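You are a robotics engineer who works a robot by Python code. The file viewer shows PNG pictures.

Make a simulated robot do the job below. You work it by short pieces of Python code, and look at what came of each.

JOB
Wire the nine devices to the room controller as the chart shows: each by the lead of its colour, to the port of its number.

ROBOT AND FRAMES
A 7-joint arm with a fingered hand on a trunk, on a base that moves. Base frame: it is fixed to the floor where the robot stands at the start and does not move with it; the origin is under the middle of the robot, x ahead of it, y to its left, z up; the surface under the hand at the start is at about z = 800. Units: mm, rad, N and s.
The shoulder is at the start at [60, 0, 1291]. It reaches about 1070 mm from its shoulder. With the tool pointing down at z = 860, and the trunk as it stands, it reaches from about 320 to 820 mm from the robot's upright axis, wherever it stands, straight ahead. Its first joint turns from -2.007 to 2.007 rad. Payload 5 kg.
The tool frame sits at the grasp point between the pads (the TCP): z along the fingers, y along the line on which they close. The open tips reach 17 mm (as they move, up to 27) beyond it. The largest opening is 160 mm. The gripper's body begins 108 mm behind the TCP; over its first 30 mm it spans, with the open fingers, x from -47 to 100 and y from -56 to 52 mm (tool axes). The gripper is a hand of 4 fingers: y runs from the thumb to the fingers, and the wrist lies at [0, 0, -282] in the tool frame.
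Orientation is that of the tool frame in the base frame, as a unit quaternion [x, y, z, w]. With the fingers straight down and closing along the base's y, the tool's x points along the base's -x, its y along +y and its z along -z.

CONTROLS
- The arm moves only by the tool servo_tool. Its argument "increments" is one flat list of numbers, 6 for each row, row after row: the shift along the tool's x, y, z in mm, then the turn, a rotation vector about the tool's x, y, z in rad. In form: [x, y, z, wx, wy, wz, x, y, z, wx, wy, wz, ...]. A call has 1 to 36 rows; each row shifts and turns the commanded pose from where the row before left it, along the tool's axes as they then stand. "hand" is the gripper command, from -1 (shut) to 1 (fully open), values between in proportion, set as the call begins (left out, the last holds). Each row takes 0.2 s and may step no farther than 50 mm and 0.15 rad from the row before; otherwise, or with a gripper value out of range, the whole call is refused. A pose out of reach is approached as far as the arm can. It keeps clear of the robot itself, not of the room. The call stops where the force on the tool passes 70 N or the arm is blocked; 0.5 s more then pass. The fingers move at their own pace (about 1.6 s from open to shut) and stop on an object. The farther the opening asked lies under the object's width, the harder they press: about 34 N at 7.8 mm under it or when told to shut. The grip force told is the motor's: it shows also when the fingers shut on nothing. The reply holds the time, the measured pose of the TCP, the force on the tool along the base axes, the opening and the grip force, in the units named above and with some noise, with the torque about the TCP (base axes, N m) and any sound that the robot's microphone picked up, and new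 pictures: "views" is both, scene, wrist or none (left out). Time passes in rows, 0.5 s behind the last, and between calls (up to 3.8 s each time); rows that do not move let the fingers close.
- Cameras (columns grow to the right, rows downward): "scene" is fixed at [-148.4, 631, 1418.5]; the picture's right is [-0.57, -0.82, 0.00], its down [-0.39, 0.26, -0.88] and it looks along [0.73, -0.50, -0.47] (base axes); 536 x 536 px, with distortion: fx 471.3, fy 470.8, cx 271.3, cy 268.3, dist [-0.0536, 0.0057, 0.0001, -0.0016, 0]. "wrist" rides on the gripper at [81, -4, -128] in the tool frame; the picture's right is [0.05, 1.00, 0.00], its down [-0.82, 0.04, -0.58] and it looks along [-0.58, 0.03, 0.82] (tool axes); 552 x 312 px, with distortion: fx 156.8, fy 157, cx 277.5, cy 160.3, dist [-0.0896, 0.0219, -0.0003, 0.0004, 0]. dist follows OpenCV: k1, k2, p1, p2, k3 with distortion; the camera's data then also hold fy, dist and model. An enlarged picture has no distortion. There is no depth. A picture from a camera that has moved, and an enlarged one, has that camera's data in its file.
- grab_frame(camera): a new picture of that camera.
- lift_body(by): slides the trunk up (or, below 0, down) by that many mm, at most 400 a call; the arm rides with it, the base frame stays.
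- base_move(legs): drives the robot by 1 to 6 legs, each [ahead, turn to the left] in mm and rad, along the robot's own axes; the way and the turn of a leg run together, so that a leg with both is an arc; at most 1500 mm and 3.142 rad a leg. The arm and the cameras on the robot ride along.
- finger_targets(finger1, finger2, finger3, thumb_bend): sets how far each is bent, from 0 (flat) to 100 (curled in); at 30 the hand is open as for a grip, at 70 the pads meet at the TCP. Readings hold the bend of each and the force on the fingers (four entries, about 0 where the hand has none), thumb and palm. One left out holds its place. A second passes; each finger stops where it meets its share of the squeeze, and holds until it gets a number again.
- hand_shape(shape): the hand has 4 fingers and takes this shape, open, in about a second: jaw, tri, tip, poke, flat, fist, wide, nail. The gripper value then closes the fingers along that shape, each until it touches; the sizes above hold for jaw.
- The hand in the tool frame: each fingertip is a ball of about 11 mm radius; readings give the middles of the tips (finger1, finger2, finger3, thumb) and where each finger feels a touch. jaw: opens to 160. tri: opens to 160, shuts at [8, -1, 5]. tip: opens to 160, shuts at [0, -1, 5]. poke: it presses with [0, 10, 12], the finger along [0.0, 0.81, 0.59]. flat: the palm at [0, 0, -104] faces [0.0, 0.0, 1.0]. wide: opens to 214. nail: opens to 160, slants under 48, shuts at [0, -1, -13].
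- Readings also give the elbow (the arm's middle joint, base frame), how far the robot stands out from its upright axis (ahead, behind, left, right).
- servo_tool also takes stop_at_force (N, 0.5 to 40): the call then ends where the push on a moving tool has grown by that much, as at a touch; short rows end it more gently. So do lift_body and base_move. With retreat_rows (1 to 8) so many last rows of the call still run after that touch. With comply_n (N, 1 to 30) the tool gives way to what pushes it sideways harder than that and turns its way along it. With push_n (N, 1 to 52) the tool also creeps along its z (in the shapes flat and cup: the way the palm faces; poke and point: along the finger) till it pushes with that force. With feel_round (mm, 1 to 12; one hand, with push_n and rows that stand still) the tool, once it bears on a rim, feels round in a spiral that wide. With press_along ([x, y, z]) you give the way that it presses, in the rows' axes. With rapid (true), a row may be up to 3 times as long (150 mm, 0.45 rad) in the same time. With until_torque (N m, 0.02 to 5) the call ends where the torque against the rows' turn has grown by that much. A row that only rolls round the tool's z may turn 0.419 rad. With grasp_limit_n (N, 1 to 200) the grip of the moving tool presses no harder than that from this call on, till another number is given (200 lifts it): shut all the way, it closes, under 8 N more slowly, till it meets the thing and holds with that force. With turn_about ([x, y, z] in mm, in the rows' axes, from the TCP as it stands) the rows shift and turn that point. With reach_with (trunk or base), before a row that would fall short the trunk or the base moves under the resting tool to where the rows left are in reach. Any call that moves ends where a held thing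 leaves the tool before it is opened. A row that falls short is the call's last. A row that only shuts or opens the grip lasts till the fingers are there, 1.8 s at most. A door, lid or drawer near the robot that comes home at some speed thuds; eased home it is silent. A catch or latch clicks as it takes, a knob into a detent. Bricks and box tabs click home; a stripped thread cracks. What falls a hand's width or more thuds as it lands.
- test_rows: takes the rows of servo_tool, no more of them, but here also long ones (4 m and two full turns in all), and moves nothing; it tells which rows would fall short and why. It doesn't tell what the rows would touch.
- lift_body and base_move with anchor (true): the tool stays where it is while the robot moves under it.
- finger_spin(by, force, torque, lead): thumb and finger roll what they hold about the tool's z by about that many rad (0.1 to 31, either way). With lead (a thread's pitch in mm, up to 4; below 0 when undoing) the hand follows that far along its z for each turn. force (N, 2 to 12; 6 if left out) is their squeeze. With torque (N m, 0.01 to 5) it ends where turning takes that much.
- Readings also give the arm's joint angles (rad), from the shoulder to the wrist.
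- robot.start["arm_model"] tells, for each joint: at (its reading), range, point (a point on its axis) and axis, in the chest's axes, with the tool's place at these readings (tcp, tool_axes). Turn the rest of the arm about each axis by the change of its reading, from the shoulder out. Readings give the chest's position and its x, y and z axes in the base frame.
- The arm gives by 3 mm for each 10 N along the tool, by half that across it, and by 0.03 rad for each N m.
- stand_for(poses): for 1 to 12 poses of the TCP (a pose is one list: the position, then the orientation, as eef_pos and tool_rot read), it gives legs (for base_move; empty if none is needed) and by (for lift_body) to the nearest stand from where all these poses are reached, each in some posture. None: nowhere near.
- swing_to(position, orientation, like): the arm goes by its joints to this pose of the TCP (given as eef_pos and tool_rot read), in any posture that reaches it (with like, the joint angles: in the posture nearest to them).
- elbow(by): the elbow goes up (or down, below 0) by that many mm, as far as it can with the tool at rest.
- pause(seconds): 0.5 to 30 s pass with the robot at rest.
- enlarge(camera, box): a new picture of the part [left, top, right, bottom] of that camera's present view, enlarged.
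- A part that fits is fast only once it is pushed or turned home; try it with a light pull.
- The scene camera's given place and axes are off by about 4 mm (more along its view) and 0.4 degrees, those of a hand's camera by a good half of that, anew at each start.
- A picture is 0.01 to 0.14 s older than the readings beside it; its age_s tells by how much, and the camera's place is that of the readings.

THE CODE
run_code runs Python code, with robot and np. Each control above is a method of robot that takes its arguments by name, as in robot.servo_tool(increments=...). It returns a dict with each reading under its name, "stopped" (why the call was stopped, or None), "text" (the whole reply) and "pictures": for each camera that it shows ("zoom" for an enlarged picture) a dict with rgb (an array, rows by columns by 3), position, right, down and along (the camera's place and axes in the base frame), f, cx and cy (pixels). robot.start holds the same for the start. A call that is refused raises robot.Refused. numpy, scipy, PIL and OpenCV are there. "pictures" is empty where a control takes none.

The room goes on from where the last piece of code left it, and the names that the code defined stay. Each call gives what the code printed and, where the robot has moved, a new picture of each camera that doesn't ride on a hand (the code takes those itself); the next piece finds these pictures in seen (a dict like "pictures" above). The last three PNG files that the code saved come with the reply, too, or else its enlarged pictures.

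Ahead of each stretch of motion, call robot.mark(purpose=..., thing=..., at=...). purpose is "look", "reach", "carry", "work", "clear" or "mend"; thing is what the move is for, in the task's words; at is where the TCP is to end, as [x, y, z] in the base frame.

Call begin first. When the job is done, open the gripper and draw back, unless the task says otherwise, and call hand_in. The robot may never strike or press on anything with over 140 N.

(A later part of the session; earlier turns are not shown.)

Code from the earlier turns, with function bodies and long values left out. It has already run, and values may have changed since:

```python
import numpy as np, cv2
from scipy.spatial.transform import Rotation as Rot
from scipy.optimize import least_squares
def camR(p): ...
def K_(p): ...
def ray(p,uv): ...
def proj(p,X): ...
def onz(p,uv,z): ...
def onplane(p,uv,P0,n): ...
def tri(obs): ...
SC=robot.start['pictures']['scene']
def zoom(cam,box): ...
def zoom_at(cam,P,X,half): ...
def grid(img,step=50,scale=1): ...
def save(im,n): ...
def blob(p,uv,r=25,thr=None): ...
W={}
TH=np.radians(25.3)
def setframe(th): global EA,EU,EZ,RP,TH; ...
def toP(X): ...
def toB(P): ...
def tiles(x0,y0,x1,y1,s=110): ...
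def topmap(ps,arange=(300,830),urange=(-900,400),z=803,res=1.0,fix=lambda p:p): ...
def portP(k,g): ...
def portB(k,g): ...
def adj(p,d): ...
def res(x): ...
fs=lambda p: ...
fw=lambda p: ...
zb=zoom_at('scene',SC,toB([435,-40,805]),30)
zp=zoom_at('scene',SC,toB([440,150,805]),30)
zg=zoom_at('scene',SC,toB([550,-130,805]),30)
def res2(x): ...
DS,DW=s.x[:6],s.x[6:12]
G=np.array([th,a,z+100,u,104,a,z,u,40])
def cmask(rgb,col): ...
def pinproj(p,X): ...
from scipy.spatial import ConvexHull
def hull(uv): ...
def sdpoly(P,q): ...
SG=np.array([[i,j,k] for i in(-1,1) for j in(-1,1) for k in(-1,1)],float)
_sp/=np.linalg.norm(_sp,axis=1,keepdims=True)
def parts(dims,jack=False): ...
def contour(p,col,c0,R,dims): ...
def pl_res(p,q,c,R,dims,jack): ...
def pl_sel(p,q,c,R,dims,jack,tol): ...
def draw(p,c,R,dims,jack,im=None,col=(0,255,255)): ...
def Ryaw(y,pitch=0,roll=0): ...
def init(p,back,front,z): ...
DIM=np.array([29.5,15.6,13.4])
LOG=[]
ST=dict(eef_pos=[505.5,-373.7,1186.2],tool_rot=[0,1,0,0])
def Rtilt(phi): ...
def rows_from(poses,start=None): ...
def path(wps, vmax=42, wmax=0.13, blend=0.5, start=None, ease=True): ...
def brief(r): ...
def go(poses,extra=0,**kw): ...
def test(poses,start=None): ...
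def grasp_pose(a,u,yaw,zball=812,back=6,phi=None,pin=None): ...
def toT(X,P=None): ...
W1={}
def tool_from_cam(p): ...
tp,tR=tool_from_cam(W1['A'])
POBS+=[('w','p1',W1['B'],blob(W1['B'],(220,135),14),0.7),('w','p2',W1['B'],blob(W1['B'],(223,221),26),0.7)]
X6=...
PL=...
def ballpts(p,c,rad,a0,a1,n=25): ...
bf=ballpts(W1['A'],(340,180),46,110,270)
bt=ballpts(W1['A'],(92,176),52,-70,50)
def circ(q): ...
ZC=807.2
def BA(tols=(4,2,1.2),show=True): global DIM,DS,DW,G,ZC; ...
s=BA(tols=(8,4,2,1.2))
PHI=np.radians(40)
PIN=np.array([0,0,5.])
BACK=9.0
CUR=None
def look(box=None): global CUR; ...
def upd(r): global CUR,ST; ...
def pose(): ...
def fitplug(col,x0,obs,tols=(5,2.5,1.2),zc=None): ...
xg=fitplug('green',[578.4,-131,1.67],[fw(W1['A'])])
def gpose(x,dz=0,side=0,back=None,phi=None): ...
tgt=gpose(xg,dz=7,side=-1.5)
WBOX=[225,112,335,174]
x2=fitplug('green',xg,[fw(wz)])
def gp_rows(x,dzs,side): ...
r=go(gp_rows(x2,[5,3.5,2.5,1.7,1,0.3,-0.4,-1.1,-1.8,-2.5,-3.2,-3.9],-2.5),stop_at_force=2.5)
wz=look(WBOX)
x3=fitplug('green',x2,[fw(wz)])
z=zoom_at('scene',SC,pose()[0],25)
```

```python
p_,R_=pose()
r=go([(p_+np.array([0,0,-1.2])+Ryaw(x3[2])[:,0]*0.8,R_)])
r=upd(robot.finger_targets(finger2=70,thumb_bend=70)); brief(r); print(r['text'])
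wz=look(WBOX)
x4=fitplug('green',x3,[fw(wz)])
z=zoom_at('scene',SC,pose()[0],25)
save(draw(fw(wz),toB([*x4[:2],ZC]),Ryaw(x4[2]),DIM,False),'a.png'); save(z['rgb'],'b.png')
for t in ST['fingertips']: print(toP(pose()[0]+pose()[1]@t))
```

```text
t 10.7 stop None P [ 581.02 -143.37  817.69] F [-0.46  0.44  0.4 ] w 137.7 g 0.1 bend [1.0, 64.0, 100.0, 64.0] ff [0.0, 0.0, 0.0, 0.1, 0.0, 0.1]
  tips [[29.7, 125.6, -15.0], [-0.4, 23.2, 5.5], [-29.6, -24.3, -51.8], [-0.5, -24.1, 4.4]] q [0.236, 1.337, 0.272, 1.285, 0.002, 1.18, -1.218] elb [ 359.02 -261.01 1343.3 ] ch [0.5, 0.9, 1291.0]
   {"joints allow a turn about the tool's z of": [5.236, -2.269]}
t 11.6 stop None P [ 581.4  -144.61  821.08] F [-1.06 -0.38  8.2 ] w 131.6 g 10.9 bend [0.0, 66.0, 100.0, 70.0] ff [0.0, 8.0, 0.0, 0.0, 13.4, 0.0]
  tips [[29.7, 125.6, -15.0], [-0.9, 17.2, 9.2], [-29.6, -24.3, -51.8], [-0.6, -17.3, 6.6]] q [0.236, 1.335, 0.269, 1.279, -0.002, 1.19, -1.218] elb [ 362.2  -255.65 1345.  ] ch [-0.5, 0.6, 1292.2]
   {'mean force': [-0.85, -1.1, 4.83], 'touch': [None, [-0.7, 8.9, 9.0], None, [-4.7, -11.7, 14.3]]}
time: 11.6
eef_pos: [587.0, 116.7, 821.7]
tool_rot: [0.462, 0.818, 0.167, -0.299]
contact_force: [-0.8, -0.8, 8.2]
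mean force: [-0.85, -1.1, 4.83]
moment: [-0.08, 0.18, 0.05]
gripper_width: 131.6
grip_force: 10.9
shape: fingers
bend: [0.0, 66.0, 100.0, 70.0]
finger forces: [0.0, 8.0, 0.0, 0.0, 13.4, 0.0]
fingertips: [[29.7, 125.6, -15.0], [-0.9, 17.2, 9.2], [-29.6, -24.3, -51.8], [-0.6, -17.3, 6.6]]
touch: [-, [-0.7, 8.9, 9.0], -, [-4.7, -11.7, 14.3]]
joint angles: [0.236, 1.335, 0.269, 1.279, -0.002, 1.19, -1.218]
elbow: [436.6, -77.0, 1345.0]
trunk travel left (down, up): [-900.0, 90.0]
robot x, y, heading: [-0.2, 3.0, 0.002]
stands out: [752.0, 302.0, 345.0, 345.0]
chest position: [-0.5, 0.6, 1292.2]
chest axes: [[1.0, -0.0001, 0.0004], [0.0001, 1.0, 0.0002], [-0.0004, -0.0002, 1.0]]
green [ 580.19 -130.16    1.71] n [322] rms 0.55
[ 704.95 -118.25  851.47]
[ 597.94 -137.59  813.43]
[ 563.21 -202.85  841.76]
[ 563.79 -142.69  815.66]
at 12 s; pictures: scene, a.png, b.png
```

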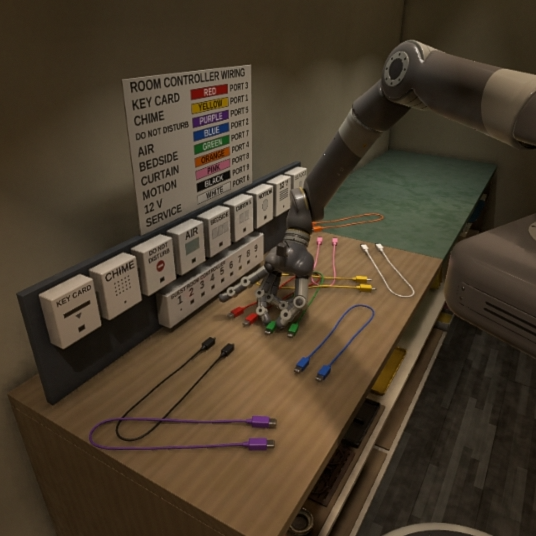

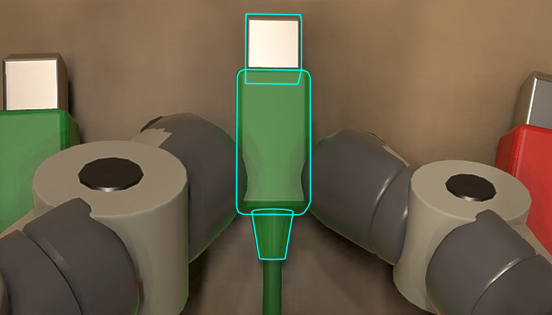

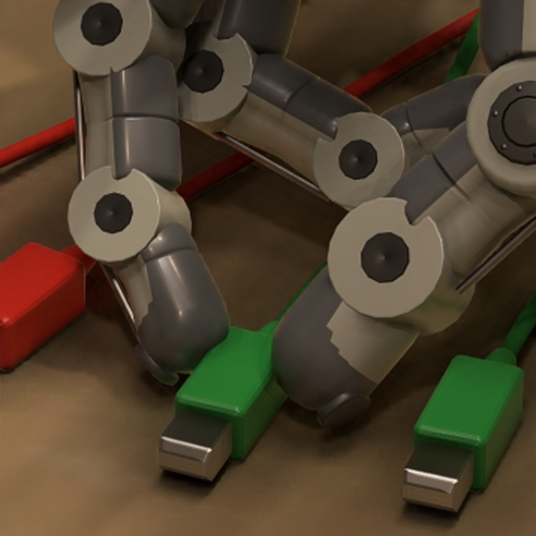

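```python
SPH=np.array([[30,125,-14,11],[30,103,-33,14],[30,76,-63,15],[30,38,-105,16],[0,19,7,11],[0,36,-12,13],[0,54,-52,15],[0,-19,5,13],[0,-35,-18,15],[0,-60,-54,18],
[-30,-24,-52,11],[-30,-5,-36,13],[-30,33,-48,14],[25,25,-130,28],[-25,25,-130,28],[25,-30,-130,28],[-25,-30,-130,28],[85,-4,-132,22],[0,0,-190,40],[0,0,-240,45],[0,0,-282,55]],float)
SPHN='f1tip f1dip f1pip f1base f2tip f2dip f2pip thtip thdip thpip f3tip f3dip f3pip palm palm palm palm cam wr1 wr2 wr3'.split()
BOXES={'panel':([763,-660,815],[900,265,1035]),'board':([793,-680,700],[900,300,1060]),'wall':([805,-2000,700],[1200,800,2000]),'table':([315,-2000,0],[900,330,801])}
def clear(poses,sph=None,skip=()):
    sph=SPH if sph is None else sph; best={}
    for i,(p,R) in enumerate(poses):
        C=toP(p+sph[:,:3]@R.T)
        for n,(lo,hi) in BOXES.items():
            d=np.linalg.norm(np.maximum(np.maximum(np.array(lo)-C,C-np.array(hi)),0),axis=1)-sph[:,3]
            for j in skip: d[j]=999
            j=d.argmin()
            if n not in best or d[j]<best[n][0]: best[n]=(round(float(d[j]),1),SPHN[j],i)
    print({k:v for k,v in best.items() if v[0]<40}); return best
def fit_held(col,c0,R0_,obs,tols=(4,2,1.2),prior=(0.05,3.0)):
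    c=np.array(c0,float);R=R0_.copy(); jack=col in('yellow','black')
    for tol in tols:
        Q=[(p,pl_sel(p,contour(p,col,c,R,DIM),c,R,DIM,jack,tol)) for p in obs]
        def f(v):
            cc=c+v[:3];RR=R@Rot.from_rotvec(v[3:]).as_matrix()
            return np.concatenate([pl_res(p,q,cc,RR,DIM,jack) for p,q in Q if len(q)]+[(cc-c0)*prior[0],Rot.from_matrix(R0_.T@RR).as_rotvec()*prior[1]])
        s=least_squares(f,np.zeros(6),loss='cauchy',f_scale=0.3); c=c+s.x[:3];R=R@Rot.from_rotvec(s.x[3:]).as_matrix()
    return c,R,[len(q) for p,q in Q],np.median(np.abs(s.fun))
def eul(R): return np.degrees(Rot.from_matrix(RP@R).as_euler('ZYX'))
p_,R_=pose()
HC,HR=(toB([*x4[:2],ZC])-p_)@R_, R_.T@Ryaw(x4[2])
robot.mark(purpose='carry',thing='green lead, first plug, to port 7',at=[float(x) for x in portB('p7',G)-EA*25])
r=go([(p_+[0,0,d],R_) for d in(4,12,24,36,44)])
wz=look(WBOX); p_,R_=pose(); z=zoom_at('scene',SC,p_,25)
c,Rp,n,e=fit_held('green',p_+R_@HC,R_@HR,[fw(wz),fs(z)]); print(toP(c),eul(Rp),n,e,'in tool',toT(c),HC, r.get('touch'))
save(np.vstack([draw(fw(wz),c,Rp,DIM,False)[:,:536],draw(fs(z),c,Rp,DIM,False)]),'a.png')
```

```text
t 13.0 stop None P [ 581.45 -143.23  863.48] F [ 0.28 -0.35 -0.3 ] w 132.1 g 7.3 bend [0.0, 66.0, 100.0, 70.0] ff [0.1, 7.5, 0.0, 0.1, 7.3, 0.0]
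  tips [[29.7, 125.6, -15.0], [-0.9, 17.2, 9.2], [-29.6, -24.3, -51.8], [-0.6, -17.3, 6.6]] q [0.248, 1.237, 0.281, 1.361, 0.0, 1.197, -1.206] elb [ 351.2  -255.78 1379.8 ] ch [0.0, 0.9, 1292.1]
   {'touch': [None, [0.2, 9.3, 9.2], None, [-0.3, -6.9, 8.2]], "joints allow a turn about the tool's z of": [5.411, -2.269]}
[ 580.25 -128.09  848.37] [99.23 -3.31  4.11] [291, 181] 0.16505657812034713 in tool [ 1.93  0.36 21.34] [ 2.59  0.35 19.47] [None, [0.2, 9.3, 9.2], None, [-0.3, -6.9, 8.2]]
at 13 s; pictures: scene, a.png
```

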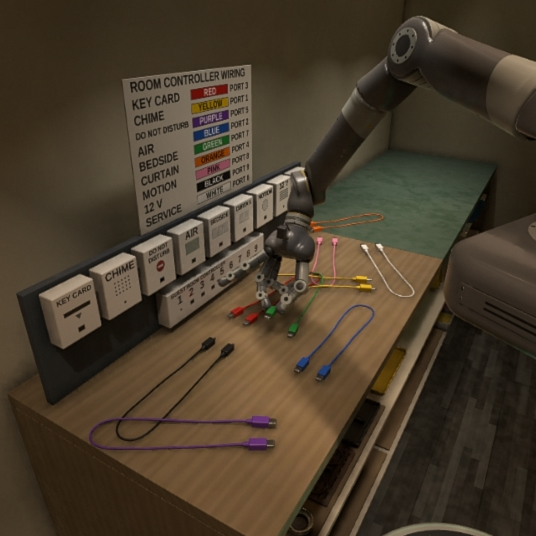

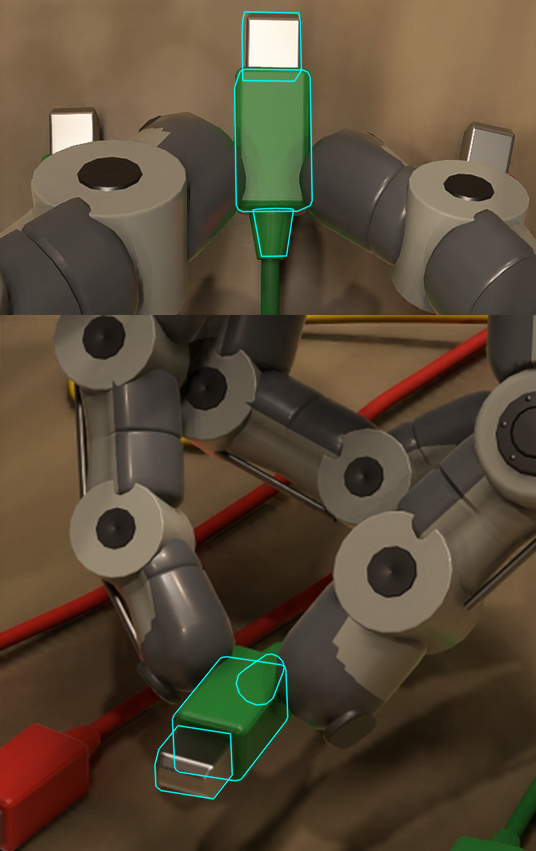

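```python
NOSE=np.array([5.4,4.4,12.8,2.3,2.0]) # half w, half h, length, chamfer len, chamfer h
JACK=np.array([1.9,13.0])
def model(jack,dim=None,nose=None):
    L,Wd,H=DIM if dim is None else dim; r=1.5
    body=(SG[:,None,:]*(np.array([L/2-r,Wd/2-r,H/2-r])+r*_sp)[None]).reshape(-1,3)
    an=np.linspace(0,2*np.pi,16,endpoint=False); c=np.c_[np.zeros(16),np.cos(an),np.sin(an)]
    rel=np.r_[c*4.4+[-L/2,0,0],c*2.7+[-L/2-10,0,0]]
    if jack:
        jr,jl=JACK if nose is None else nose
        n=np.r_[c*jr+[L/2,0,0],c*jr+[L/2+jl-jr,0,0],c*jr*.7+[L/2+jl-jr*.3,0,0],[[L/2+jl,0,0]]]
    else:
        nw,nh,nl,cl,ch=NOSE if nose is None else nose
        n=np.array([[x,y*nw,z*h] for x,h in((L/2,nh),(L/2+nl-cl,nh),(L/2+nl,nh-ch)) for y in(-1,1) for z in(-1,1)])
    return [body,rel,n]
def sdbox(P,c,h):
    q=np.abs(P-c)-h; return np.linalg.norm(np.maximum(q,0),axis=-1)+np.minimum(q.max(-1),0)
def sdcap(P,a,b,r):
    t=np.clip((P-a)@(b-a)/((b-a)@(b-a)),0,1); return np.linalg.norm(P-a-t[...,None]*(b-a),axis=-1)-r
def fingercaps(P=None,tips=None):
    p,R=P or pose(); tips=np.array(tips or ST['fingertips']); f,t=tips[1],tips[3]
    fd=f+[0,14,-20]; td=t+[0,13,-21]
    C=[(f,fd,11.7),(fd,np.array([0,52,-51.]),12),(fd-[7,0,0],fd+[7,0,0],13.5),(t,td,13.7),(td,np.array([0,-60,-54.]),14),(td-[8,0,0],td+[8,0,0],15.5),(np.array([0,-60,-54.]),np.array([0,-35,-105.]),19),(np.array([0,52,-51.]),np.array([0,38,-105.]),15),
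       (np.array([0,-20,-135.]),np.array([0,15,-135.]),48),(np.array([-30,-24,-52.]),np.array([-30,-5,-36.]),13),(np.array([-30,33,-48.]),np.array([-30,-5,-36.]),14)]
    return [(p+R@a,p+R@b,r) for a,b,r in C]
def samples(p,c,R,jack,caps,step=0.8):
    M=model(jack); o=(p['position']-c)@R; L=DIM[0]; out=[]
    for k,V in enumerate(M):
        uv=pinproj(p,c+V@R.T); idx=ConvexHull(uv).vertices; E=[(a,b,1) for a,b in zip(idx,np.roll(idx,-1))]
        if k==2 and not jack:
            side=2 if o[1]>0 else 0
            have={frozenset(e[:2]) for e in E}
            for a,b in((1+side,5+side),(5,7),(5+side,9+side)):
                if frozenset((a,b)) not in have and abs(o[1])>30: E.append((a,b,0))
        for a,b,sil in E:
            l=np.linalg.norm(V[a]-V[b]); l2=np.linalg.norm(uv[a]-uv[b])*np.linalg.norm(o)/p['f']
            if l2<(0.6 if (k==2 and jack) else 2): continue
            if k==1 and l<8: continue
            if k==2 and max(V[a,0],V[b,0])<L/2+.1: continue
            n=max(int(l2/step/(2 if k<2 else 1)),1)
            for t in (np.arange(n)+.5)/n: out.append((k,a,b,t,sil))
    A=np.array(out); k=A[:,0].astype(int)
    Xl=np.array([M[int(r[0])][int(r[1])]*(1-r[3])+M[int(r[0])][int(r[2])]*r[3] for r in A])
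    d=o-Xl; d/=np.linalg.norm(d,axis=1,keepdims=True)
    ts=np.r_[np.arange(-30,30,1.),np.arange(30,170,4.)]; P=Xl[:,None]+d[:,None]*ts[None,:,None]; fr=ts>1
    nb=(np.array([L/2+6.4,0,0]),np.array([6.4,2,2]) if jack else np.array([6.4,NOSE[0],NOSE[1]]))
    s0=sdbox(P,0,DIM/2-1.5)-1.5; s1=sdcap(P,np.array([-L/2+1,0,0]),np.array([-L/2-9,0,0]),3.8); s2=sdbox(P,*nb)
    ok=np.ones(len(A),bool)
    ok&=~((k==0)&((s1.min(1)<0.8)|(s2.min(1)<0.6)))
    ok&=~((k==1)&(s0.min(1)<0.8)); ok&=~((k==2)&(s0[:,fr].min(1)<0.5))
    Pw=c+P[:,ts>-3]@R.T
    for a,b,r in caps: ok&=sdcap(Pw,a,b,r).min(1)>0
    return A[ok]
def pts3(A,M):
    Va=np.array([M[int(r[0])][int(r[1])] for r in A]); Vb=np.array([M[int(r[0])][int(r[2])] for r in A]); t=A[:,3:4]
    return Va*(1-t)+Vb*t,Va,Vb
def search(p,c,R,A,jack,col,rng):
    X,Va,Vb=pts3(A,model(jack)); uv=pinproj(p,c+X@R.T); e=pinproj(p,c+Vb@R.T)-pinproj(p,c+Va@R.T); e/=np.linalg.norm(e,axis=1,keepdims=True); n=np.c_[e[:,1],-e[:,0]]
    sc=np.linalg.norm(c-p['position'])/p['f']; m=max(rng/sc,2.0); ts=np.arange(-m-1,m+1.01,0.25)
    g=cv2.GaussianBlur(np.sqrt(p['rgb'].astype(np.float32)),(0,0),0.7); mk=cv2.GaussianBlur(cmask(p['rgb'],col).astype(np.float32),(0,0),1.0)
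    def smp(im,off=0): 
        Q=uv[:,None]+n[:,None]*ts[None,:,None]+e[:,None]*off; return cv2.remap(im,Q[...,0].astype(np.float32),Q[...,1].astype(np.float32),cv2.INTER_LINEAR,borderMode=cv2.BORDER_REPLICATE)
    v=(smp(g)+smp(g,1.5)+smp(g,-1.5))/3; gr=np.linalg.norm(v[:,8:]-v[:,:-8],axis=2); t2=ts[4:-4]
    mm=smp(mk); dm=np.clip(mm[:,:-8]-mm[:,8:],0,1); isb=A[:,0]<2
    score=np.where(isb[:,None],gr*(0.1+dm),gr)*np.exp(-0.5*(t2/(m*0.9))**2)
    i=score.argmax(1); best=gr[np.arange(len(A)),i]; H,Wd=mk.shape
    ok=(best>0.35)&(i>0)&(i<len(t2)-1)&(uv[:,0]>3)&(uv[:,1]>3)&(uv[:,0]<Wd-4)&(uv[:,1]<H-4)
    return A[ok],(uv+n*t2[i][:,None])[ok],n[ok],sc
def shift(p,d): q=dict(p); q['position']=np.array(p['position'],float)+d; return q
def fit6(col,c0,R0_,obs,caps=(),rngs=(4,2.5,1.5,0.8,0.6),off_sd=None,rot_sd=0.15,flat=False):
    # obs: list of pictures; off_sd: per picture, how far (mm) its place may be off
    jack=col in('yellow','black'); c=np.array(c0,float);R=R0_.copy(); off_sd=off_sd or [0.01]*len(obs); offs=np.zeros((len(obs),3)); M=model(jack)
    for rng in rngs:
        D=[]
        for p,o in zip(obs,offs):
            pp=shift(p,o); A,q,n,sc=search(pp,c,R,samples(pp,c,R,jack,caps),jack,col,rng); D.append((pts3(A,M)[0].reshape(-1,3) if len(A) else np.zeros((0,3)),q,n,sc))
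        def f(v):
            cc=c+v[:3];RR=R@Rot.from_rotvec(v[3:6]).as_matrix(); oo=offs+v[6:].reshape(-1,3); fsz=max(rng/4,0.2)
            r=np.concatenate([((pinproj(shift(p,o),cc+X@RR.T)-q)*n).sum(1)*sc for p,o,(X,q,n,sc) in zip(obs,oo,D)])
            r=np.sign(r)*fsz*np.sqrt(np.log1p((r/fsz)**2))/0.5
            pr=[(cc-c0)/8,Rot.from_matrix(R0_.T@RR).as_rotvec()/rot_sd,(oo/np.array(off_sd)[:,None]).ravel()]
            if flat: pr+=[[(cc[2]-ZC)/0.3],RR[2,:2]/0.005]
            return np.concatenate([r]+pr)
        s=least_squares(f,np.zeros(6+offs.size),x_scale=np.r_[1,1,1,.05,.05,.05,np.repeat(off_sd,3)],max_nfev=25); c=c+s.x[:3];R=R@Rot.from_rotvec(s.x[3:6]).as_matrix(); offs=offs+s.x[6:].reshape(-1,3)
    ims=[]
    for p,o,(X,q,n,sc) in zip(obs,offs,D):
        im=np.ascontiguousarray(np.clip(p['rgb']*1.25,0,255).astype(np.uint8)); pp=shift(p,o); uv=pinproj(pp,c+X@R.T) if len(X) else []
        for x in uv: cv2.circle(im,tuple(np.round(x*16).astype(int).tolist()),12,(0,255,255),-1,cv2.LINE_AA,4)
        ims.append(im)
    return dict(c=c,R=R,offs=offs,ims=ims,D=D,n=[len(d[0]) for d in D],cost=s.cost)
def stack(ims):
    w=max(i.shape[1] for i in ims); return np.vstack([np.pad(i,((0,0),(0,w-i.shape[1]),(0,0))) for i in ims])
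def hstack(ims):
    h=max(i.shape[0] for i in ims); return np.hstack([np.pad(i,((0,h-i.shape[0]),(0,0),(0,0))) for i in ims])
# nose size from the plugs on the table
sets=[('purple',PL['purple1'][1],fs(zp)),('purple',PL['purple2'][1],fs(zp)),('blue',PL['blue1'][1],fs(zb)),('blue',PL['blue2'][1],fs(zb)),('blue',PL['blue1'][1],fw(W1['C'])),('green',PL['green1'][1],fw(W1['A']))]
for rng in(1.5,0.8,0.5):
    DD=[]
    for col,x,p in sets:
        F=fit6(col,toB([x[0],x[1],ZC]),Ryaw(x[2]),[p],rngs=(2,1),flat=True)
        A,q,n,sc=search(p,F['c'],F['R'],samples(p,F['c'],F['R'],False,()),False,col,rng); DD.append((p,F['c'],F['R'],A,q,n,sc))
    def f(v):
        M=model(False,v[:3],v[3:8]); 
        return np.concatenate([((pinproj(p,c+np.r_[v[8+2*i:10+2*i],0]+pts3(A,M)[0]@R.T)-q)*n).sum(1)*sc for i,(p,c,R,A,q,n,sc) in enumerate(DD)])
    s=least_squares(f,np.r_[DIM,NOSE,np.zeros(12)],loss='cauchy',f_scale=0.2); DIM=s.x[:3];NOSE=s.x[3:8]; print(DIM,NOSE,np.median(np.abs(s.fun)))
F=fit6('green',c,Rp,[fs(z),fw(wz)],fingercaps(),off_sd=[0.01,1.5])
print(toP(F['c']),eul(F['R']),F['offs'],F['n'],toT(F['c']-F['offs'][1]),'hand',eul(pose()[1]@Rtilt(PHI).T))
save(hstack(F['ims']),'a.png')
```

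```text
[28.78 15.89 12.95] [ 5.41  4.49 13.9   2.25  2.57] 0.0824441335337111
[29.09 15.93 12.91] [ 5.43  4.43 13.74  2.32  2.94] 0.08062828056638513
[29.13 15.95 12.87] [ 5.44  4.43 13.74  2.39  3.09] 0.07772766564021771
[ 579.82 -130.15  849.34] [97.29  1.52 -0.82] [[ 0.    0.   -0.  ]
 [-0.2  -0.63  0.37]] [81, 49] [ 1.12  0.22 19.87] hand [96.    0.04 -0.12]
at 13 s; pictures: a.png
```

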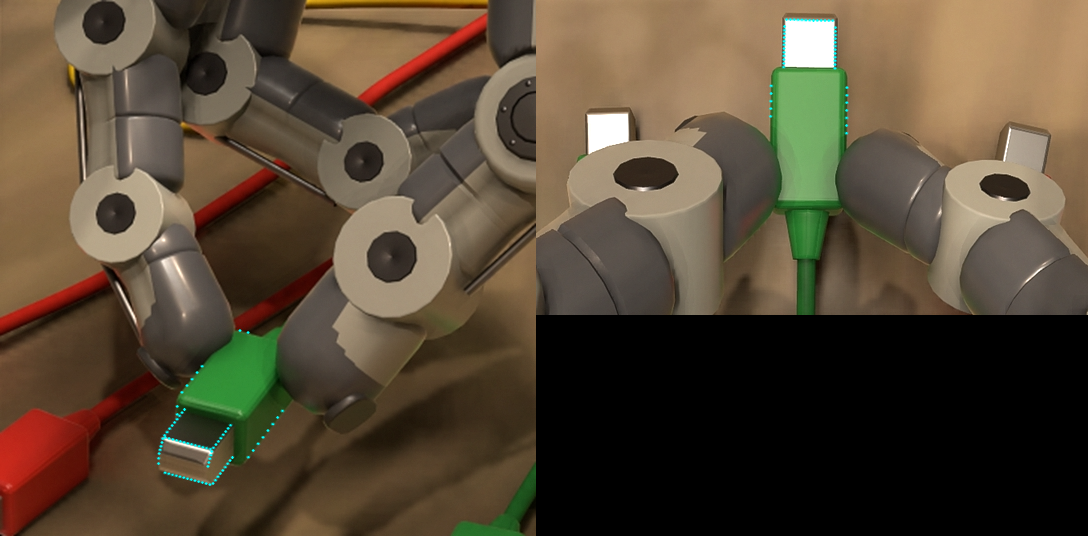

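```python
DIM=np.array([28.7,16,13.]); NOSE=np.array([5.5,4.45,13.7,2.3,2.2])
def samples(p,c,R,jack,caps,step=0.8):
    M=model(jack); o=(p['position']-c)@R; L=DIM[0]; out=[]
    for k,V in enumerate(M):
        uv=pinproj(p,c+V@R.T); idx=ConvexHull(uv).vertices; E=[(a,b,1) for a,b in zip(idx,np.roll(idx,-1))]
        if k==2 and not jack:
            side=2 if o[1]>0 else 0
            have={frozenset(e[:2]) for e in E}
            for a,b in [(5,7)]+([(1+side,5+side),(5+side,9+side)] if abs(o[1])>30 else []):
                if frozenset((a,b)) not in have: E.append((a,b,0))
        for a,b,sil in E:
            l=np.linalg.norm(V[a]-V[b]); l2=np.linalg.norm(uv[a]-uv[b])*np.linalg.norm(o)/p['f']
            if l2<(0.6 if (k==2 and jack) else 2): continue
            if k==1 and l<8: continue
            if k==2 and max(V[a,0],V[b,0])<L/2+.1: continue
            if k==2 and not jack and abs(o[1])<30 and {a,b}=={9,11}: continue
            n=max(int(l2/step/(1.3 if k<2 else 1)),1)
            for t in (np.arange(n)+.5)/n: out.append((k,a,b,t,sil))
    A=np.array(out); k=A[:,0].astype(int)
    Xl=pts3(A,M)[0]
    d=o-Xl; d/=np.linalg.norm(d,axis=1,keepdims=True)
    ts=np.r_[np.arange(-30,30,1.),np.arange(30,170,4.)]; P=Xl[:,None]+d[:,None]*ts[None,:,None]; fr=ts>1
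    nb=(np.array([L/2+6.8,0,0]),np.array([6.8,2,2]) if jack else np.array([6.8,NOSE[0],NOSE[1]]))
    s0=sdbox(P,0,DIM/2-1.5)-1.5; s1=sdcap(P,np.array([-L/2+1,0,0]),np.array([-L/2-9,0,0]),3.8); s2=sdbox(P,*nb)
    ok=np.ones(len(A),bool)
    ok&=~((k==0)&((s1.min(1)<0.8)|(s2[:,ts>-1].min(1)<0.6)))
    ok&=~((k==1)&(s0.min(1)<0.8)); ok&=~((k==2)&(s0[:,fr].min(1)<0.5))
    Pw=c+P[:,ts>-3]@R.T
    for a,b,r in caps: ok&=sdcap(Pw,a,b,r).min(1)>0
    return A[ok]
F=fit6('green',F['c'],F['R'],[fs(z),fw(wz)],fingercaps(),off_sd=[0.01,1.5])
print(toP(F['c']),eul(F['R']),F['offs'],F['n'])
def sethold(F,iw=1):
    global HC,HR
    p_,R_=pose(); HC=(F['c']-F['offs'][iw]-p_)@R_; HR=R_.T@F['R']
sethold(F); print(HC)
def hand_for(cP,yaw=0,pitch=0,roll=0):
    R=Ryaw(yaw,pitch,roll)@HR.T; return toB(cP)-R@HC,R
def portPP(k): return toP(portB(k,G))
def prepose(k,gap): return hand_for(portPP(k)-[gap+DIM[0]/2+NOSE[2],0,0])
pre=prepose('p7',7)
Pc=path([hand_for([640,-235,858],0.45),hand_for(portPP('p7')-[65,0,-2],0.0),pre],vmax=36)
clear(Pc); print(toP(pre[0]))
r=go(Pc)
wz=look([205,70,355,175]); p_,R_=pose(); z=zoom_at('scene',SC,p_+EA*20,22)
F=fit6('green',p_+R_@HC,R_@HR,[fs(z),fw(wz)],fingercaps(),off_sd=[0.01,1.5])
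print(toP(F['c'])-portPP('p7'),eul(F['R']),F['offs'],F['n'],toT(F['c']-F['offs'][1]))
save(hstack(F['ims']),'a.png')
```

```text
[ 579.44 -129.47  849.82] [97.06  1.73 -1.39] [[ 0.    0.   -0.  ]
 [-0.22 -1.13  0.48]] [94, 61]
[ 2.23  0.19 20.31]
{'panel': (28.5, 'f1tip', 15)}
[ 712.73 -277.49  859.34]
t 16.1 stop stopped in row 14: the held thing left the tool; the commanded pose is now the measured one P [ 647.48 -256.39  865.92] F [ 0.1  -0.27  1.1 ] w 127.5 g 0.0 bend [0.0, 71.0, 100.0, 73.0] ff [0.0, 0.0, 0.0, 0.0, 0.0, 0.1]
  tips [[29.7, 125.6, -15.0], [0.6, 6.9, 6.0], [-29.6, -24.3, -51.8], [-0.2, -13.6, 6.3]] q [0.895, 1.421, 0.908, 1.812, 1.127, -0.241, -0.862] elb [ 176.27 -393.48 1323.2 ] ch [-0.6, 0.7, 1292.1]
   {"joints allow a turn about the tool's z of": [3.142, -6.283], 'stopped in row 14': 'the held thing left the tool; the commanded pose is now the measured one'}
[-103.51   24.75    8.32] [17.92  8.66  7.57] [[-0.   -0.   -0.  ]
 [ 1.12  1.09  0.48]] [47, 12] [ 0.02 -0.04 16.54]
at 16 s; pictures: scene, a.png
```

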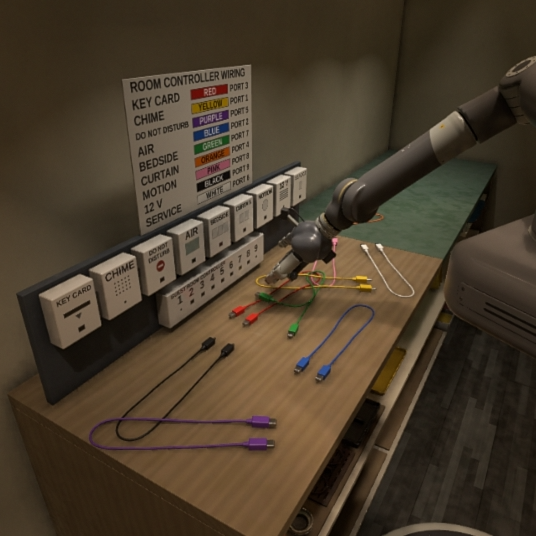

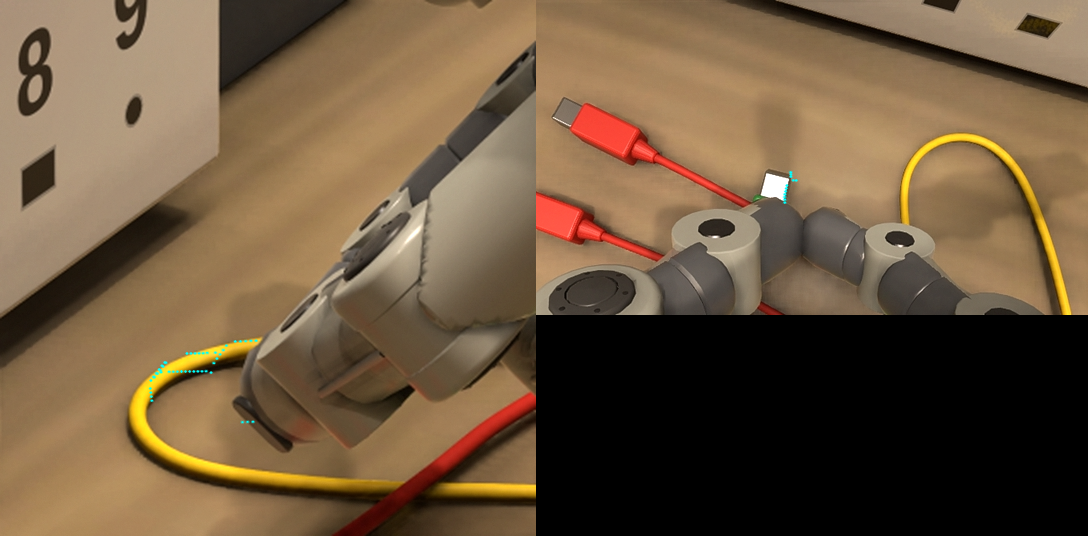

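```python
print(ST['text'])
z=zoom('scene',[240,272,290,322]); wz=look([225,110,335,200])
save(hstack([grid(z['rgb']),wz['rgb']]),'a.png')
TL=tiles(170,230,400,360)
save(topmap(TL,(450,800),(-500,0),res=0.6,fix=fs),'b.png')
```

```text
time: 16.1
eef_pos: [694.4, 46.4, 866.3]
tool_rot: [0.884, 0.31, 0.326, -0.128]
contact_force: [0.2, -0.2, 1.1]
moment: [-0.01, 0.01, 0.0]
gripper_width: 127.5
grip_force: 0.0
shape: fingers
bend: [0.0, 71.0, 100.0, 73.0]
finger forces: [0.0, 0.0, 0.0, 0.0, 0.0, 0.1]
fingertips: [[29.7, 125.6, -15.0], [0.6, 6.9, 6.0], [-29.6, -24.3, -51.8], [-0.2, -13.6, 6.3]]
joint angles: [0.895, 1.421, 0.908, 1.812, 1.127, -0.241, -0.862]
elbow: [327.1, -280.9, 1323.2]
joints allow a turn about the tool's z of: [3.142, -6.283]
trunk travel left (down, up): [-900.0, 90.0]
robot x, y, heading: [-0.3, 3.0, 0.002]
stands out: [799.0, 302.0, 345.0, 371.0]
chest position: [-0.6, 0.7, 1292.1]
chest axes: [[1.0, 0.0, 0.0005], [0.0, 1.0, 0.0001], [-0.0005, -0.0001, 1.0]]
stopped in row 14: the held thing left the tool; the commanded pose is now the measured one
at 16 s; pictures: a.png, b.png
```

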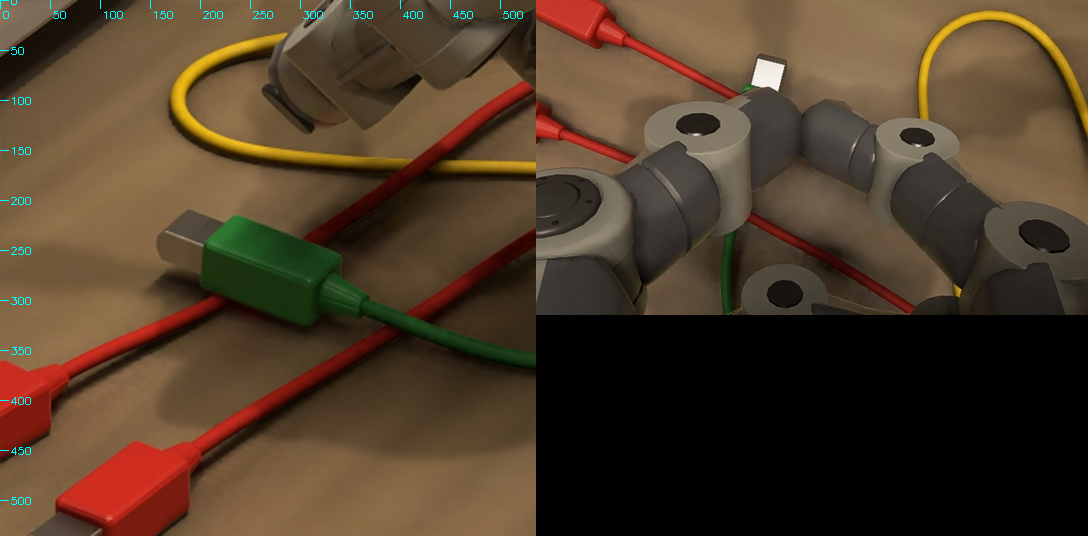

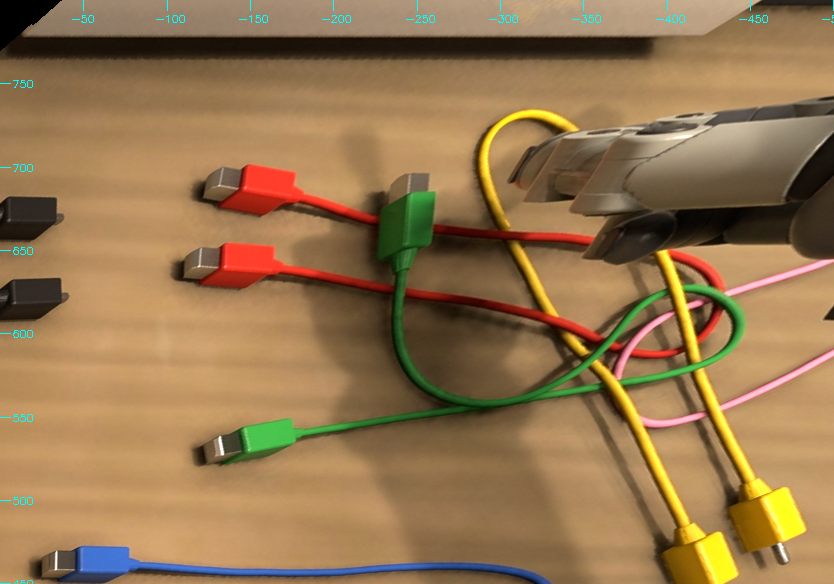

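```python
zz=fs(z)
c0=(onz(zz,(335,283),808)+onz(zz,(210,245),812))/2
for pit in(-0.1,-0.2):
    F=fit6('green',c0,Ryaw(0.05,pit),[zz,fw(wz)],fingercaps(),off_sd=[0.01,1.5],rngs=(5,4,2.5,1.5,0.8,0.6))
    print(toP(F['c']),eul(F['R']),F['offs'],F['n'],F['cost'])
save(hstack(F['ims']),'a.png'); Fg=F
```

```text
[ 658.26 -232.86  810.21] [ 0.81 -3.82  0.  ] [[-0.   -0.   -0.  ]
 [ 0.65  0.57  0.34]] [136, 32] 5.555403381501862
[ 658.27 -232.87  810.2 ] [ 0.83 -3.85  0.05] [[-0.   -0.   -0.  ]
 [ 0.66  0.56  0.34]] [136, 32] 5.891992538777744
at 16 s; pictures: a.png
```

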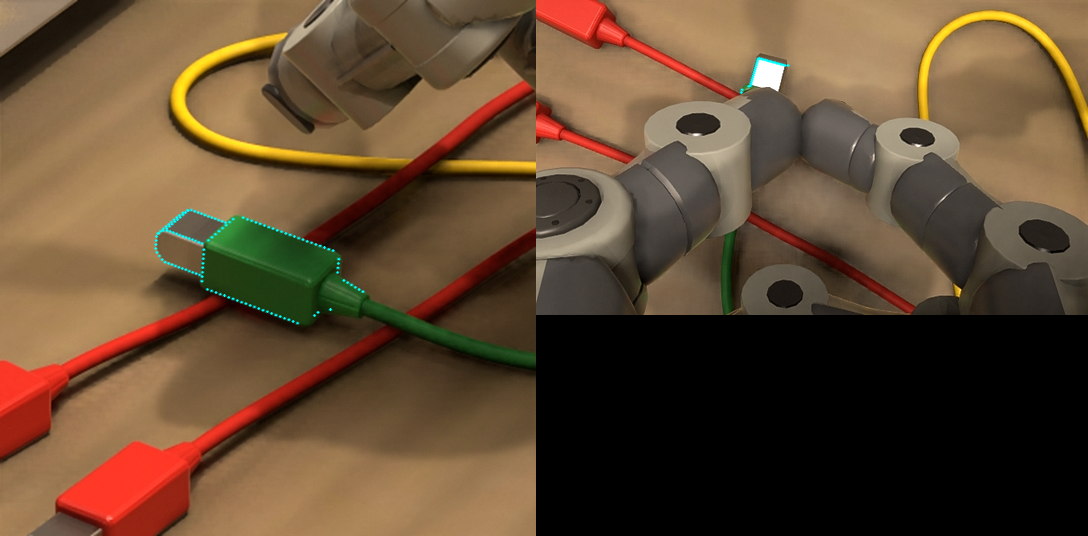

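```python
PHI=np.radians(45); ZTAB=801.0
def gpose(x,dz=0,side=0,back=None,phi=None):
    p,R=grasp_pose(x[0],x[1],x[2],zball=ZTAB+12.1+dz,back=BACK if back is None else back,phi=phi,pin=PIN)
    return p+Ryaw(x[2])[:,1]*side,R
xg=np.r_[toP(Fg['c']-Fg['offs'][1])[:2],np.radians(0.8)]
robot.mark(purpose='mend',thing='green lead, dropped plug',at=[float(v) for v in gpose(xg)[0]])
r=upd(robot.finger_targets(finger2=63.5,thumb_bend=63.5)); brief(r)
r=go(path([gpose(xg,dz=25),gpose(xg,dz=5)],vmax=20,wmax=0.1))
def both(col,c,R,half=22,box=None,**kw):
    global wz,z
    wz=look(box or WBOX); z=zoom_at('scene',SC,c,half)
    F=fit6(col,c,R,[fs(z),fw(wz)],fingercaps(),off_sd=[0.01,1.5],**kw)
    print('plug',toP(F['c']),'ypr',eul(F['R']),'off',toP(F['offs'][1]),F['n'],'cost %.1f'%F['cost'])
    save(hstack(F['ims']),'a.png'); return F
def tips_on(F):
    p_,R_=pose(); c=F['c']-F['offs'][1]
    print('tips in plug frame: finger',(p_+R_@ST['fingertips'][1]-c)@F['R'],'thumb',(p_+R_@ST['fingertips'][3]-c)@F['R'])
F=both('green',Fg['c'],Fg['R']); tips_on(F)
```

```text
t 17.2 stop None P [ 646.29 -256.9   866.19] F [-0.8  -0.06 -0.6 ] w 140.7 g 0.0 bend [0.0, 63.0, 100.0, 63.0] ff [0.1, 0.0, 0.0, 0.0, 0.0, 0.0]
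  tips [[29.7, 125.6, -15.0], [-0.1, 23.8, 6.8], [-29.6, -24.3, -51.8], [-0.3, -25.4, 3.8]] q [0.892, 1.417, 0.902, 1.81, 1.129, -0.234, -0.864] elb [ 175.36 -394.71 1326.3 ] ch [0.3, -1.0, 1290.5]
   {'mean force': [-0.11, -0.1, 0.14]}
t 18.6 stop None P [ 644.89 -232.88  821.42] F [-0.06  0.58  0.5 ] w 141.2 g 0.0 bend [0.0, 63.0, 100.0, 63.0] ff [0.0, 0.0, 0.0, 0.1, 0.1, 0.0]
  tips [[29.7, 125.6, -15.0], [-0.1, 23.8, 6.8], [-29.6, -24.3, -51.8], [-0.5, -27.2, 3.9]] q [1.056, 1.838, 1.084, 1.89, 0.665, -0.707, -0.435] elb [ 117.26 -391.12 1172.9 ] ch [0.1, -1.1, 1290.9]
   {"joints allow a turn about the tool's z of": [0.175, -6.283]}
plug [ 658.13 -232.8   811.49] ypr [ 2.17 -0.59 -1.48] off [ 0.36 -0.37  0.81] [74, 83] cost 6.1
tips in plug frame: finger [ -8.56 -23.98   5.31] thumb [-9.86 26.98  8.48]
at 19 s; pictures: scene, a.png
```

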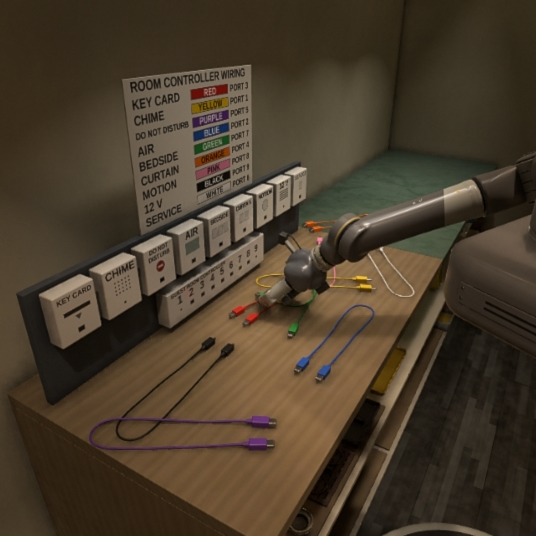

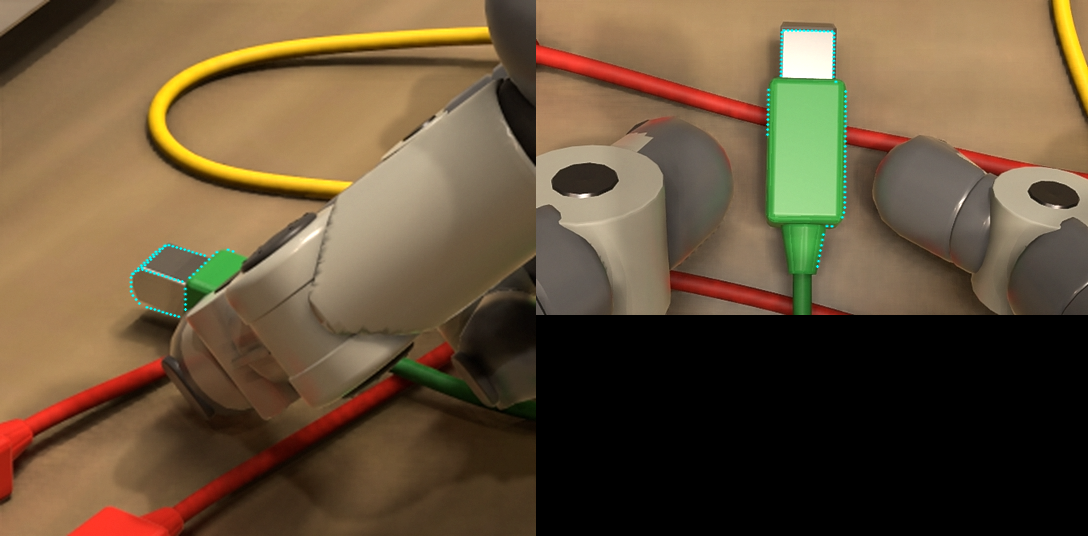

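```python
p_,R_=pose(); fwd=Ryaw(xg[2])[:,0]; lft=Ryaw(xg[2])[:,1]
r=go([(p_+fwd*0.8*min(d/3,1)-lft*1.0*min(d/3,1)-EZ*d,R_) for d in(2,3.5,4.7,5.7,6.7,7.7,8.7)],stop_at_force=5)
F=both('green',F['c'],F['R']); tips_on(F); i0=F['ims']; print('z',[round((pose()[0]+pose()[1]@t)[2],1) for t in ST['fingertips']])
r=upd(robot.finger_targets(finger2=78,thumb_bend=78)); brief(r)
F=both('green',F['c'],F['R']); tips_on(F); print('z',[round((pose()[0]+pose()[1]@t)[2],1) for t in ST['fingertips']])
save(stack([hstack(i0),hstack(F['ims'])]),'a.png')
```

```text
t 20.1 stop stopped in row 5: the force on the tool changed by as much as was asked; the commanded pose now lies on the row's line, as far along as the tool got P [ 647.02 -233.49  818.87] F [-1.19 -0.88  2.7 ] w 142.4 g 1.4 bend [0.0, 63.0, 100.0, 63.0] ff [0.0, 0.0, 0.0, 0.0, 3.1, 0.1]
  tips [[29.7, 125.6, -15.0], [-0.1, 23.8, 6.8], [-29.6, -24.3, -51.8], [-0.6, -27.6, 5.5]] q [1.051, 1.838, 1.082, 1.881, 0.661, -0.7, -0.435] elb [ 117.65 -390.75 1170.1 ] ch [0.0, -1.2, 1290.9]
   {'touch': [None, None, None, [-8.2, -31.5, 19.9]], "joints allow a turn about the tool's z of": [0.175, -6.283], 'stopped in row 5': "the force on the tool changed by as much as was asked; the commanded pose now lies on the row's line, as far along as the tool got"}
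plug [ 658.22 -232.98  811.52] ypr [ 1.92 -0.16 -2.22] off [ 0.47 -0.21  0.75] [71, 80] cost 5.5
tips in plug frame: finger [ -6.38 -24.31   2.21] thumb [-6.81 27.03  4.99]
z [np.float64(850.0), np.float64(813.9), np.float64(834.5), np.float64(814.7)]
t 21.1 stop None P [ 646.87 -233.78  817.25] F [-0.6   0.61  0.9 ] w 131.6 g 14.7 bend [0.0, 68.0, 100.0, 66.0] ff [0.1, 14.7, 0.0, 0.0, 14.9, 0.0]
  tips [[29.7, 125.6, -15.0], [0.2, 16.1, 3.7], [-29.6, -24.3, -51.8], [-0.4, -17.0, 3.0]] q [1.047, 1.84, 1.082, 1.878, 0.661, -0.702, -0.433] elb [ 121.23 -388.78 1173.4 ] ch [0.3, -1.0, 1290.9]
   {'mean force': [-0.31, 0.21, 1.06], 'touch': [None, [-0.6, 8.9, 2.7], None, [-0.6, -5.7, 4.2]]}
plug [ 657.4  -232.9   810.16] ypr [ 7.06 -1.44  1.05] off [1.67 0.08 1.3 ] [77, 57] cost 7.3
tips in plug frame: finger [ -7.7  -15.89   6.38] thumb [-5.11 17.12  5.85]
z [np.float64(848.6), np.float64(814.7), np.float64(832.9), np.float64(814.9)]
at 21 s; pictures: scene, a.png
```

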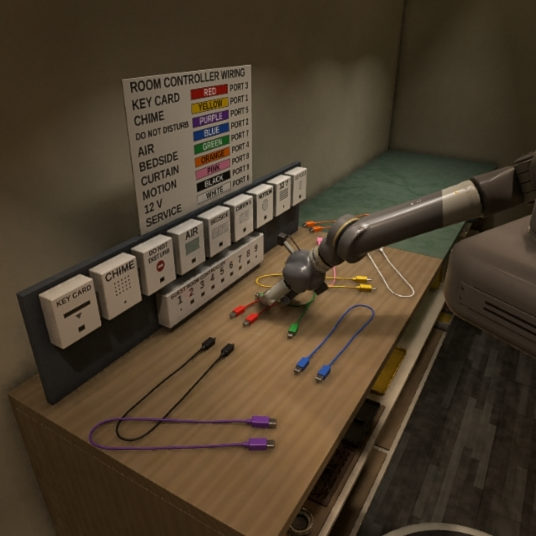

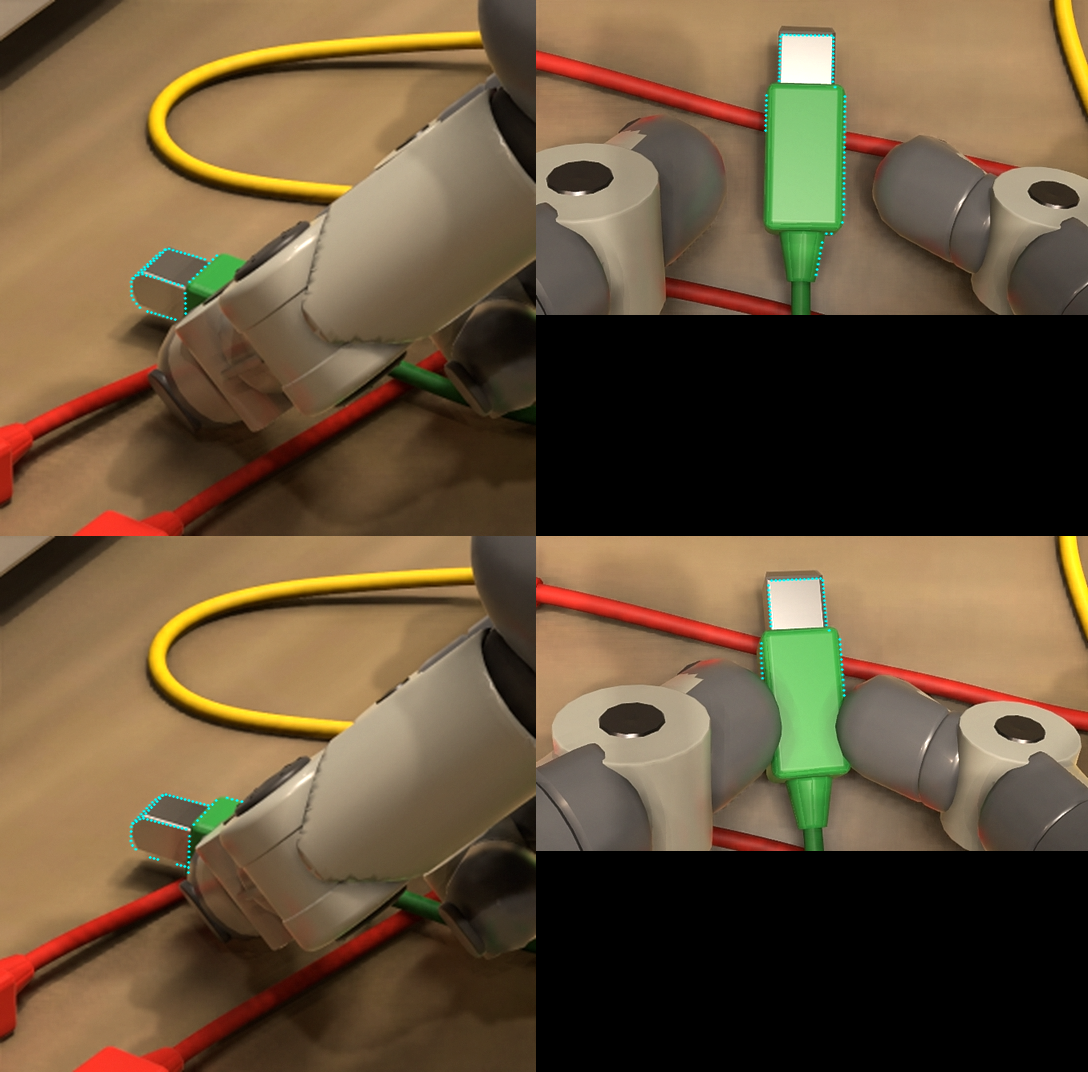

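```python
i0=F['ims']
r=upd(robot.finger_targets(finger2=88,thumb_bend=88)); brief(r)
F=both('green',F['c'],F['R']); tips_on(F); print('z',[round((pose()[0]+pose()[1]@t)[2],1) for t in ST['fingertips']])
save(stack([hstack(i0),hstack(F['ims'])]),'a.png')
```

```text
t 21.9 stop None P [ 646.84 -233.92  817.45] F [-0.18  0.09  0.3 ] w 125.6 g 17.9 bend [0.0, 65.0, 100.0, 69.0] ff [0.0, 17.8, 0.1, 0.0, 17.9, 0.0]
  tips [[29.7, 125.6, -15.0], [0.4, 21.2, 5.8], [-29.6, -24.3, -51.8], [-0.4, -10.5, 2.4]] q [1.047, 1.84, 1.084, 1.878, 0.661, -0.702, -0.433] elb [ 121.23 -388.78 1173.4 ] ch [0.3, -1.0, 1290.9]
   {'mean force': [-0.16, 0.46, 0.42], 'touch': [None, [1.0, 15.2, 4.2], None, [0.5, -1.7, 4.0]]}
plug [ 657.03 -237.45  811.22] ypr [10.29 -0.93  9.79] off [ 0.22 -0.03  0.19] [79, 56] cost 5.8
tips in plug frame: finger [ -8.23 -15.69   5.46] thumb [-6.01 15.92  1.89]
z [np.float64(848.8), np.float64(813.6), np.float64(833.1), np.float64(815.5)]
at 22 s; pictures: scene, a.png
```

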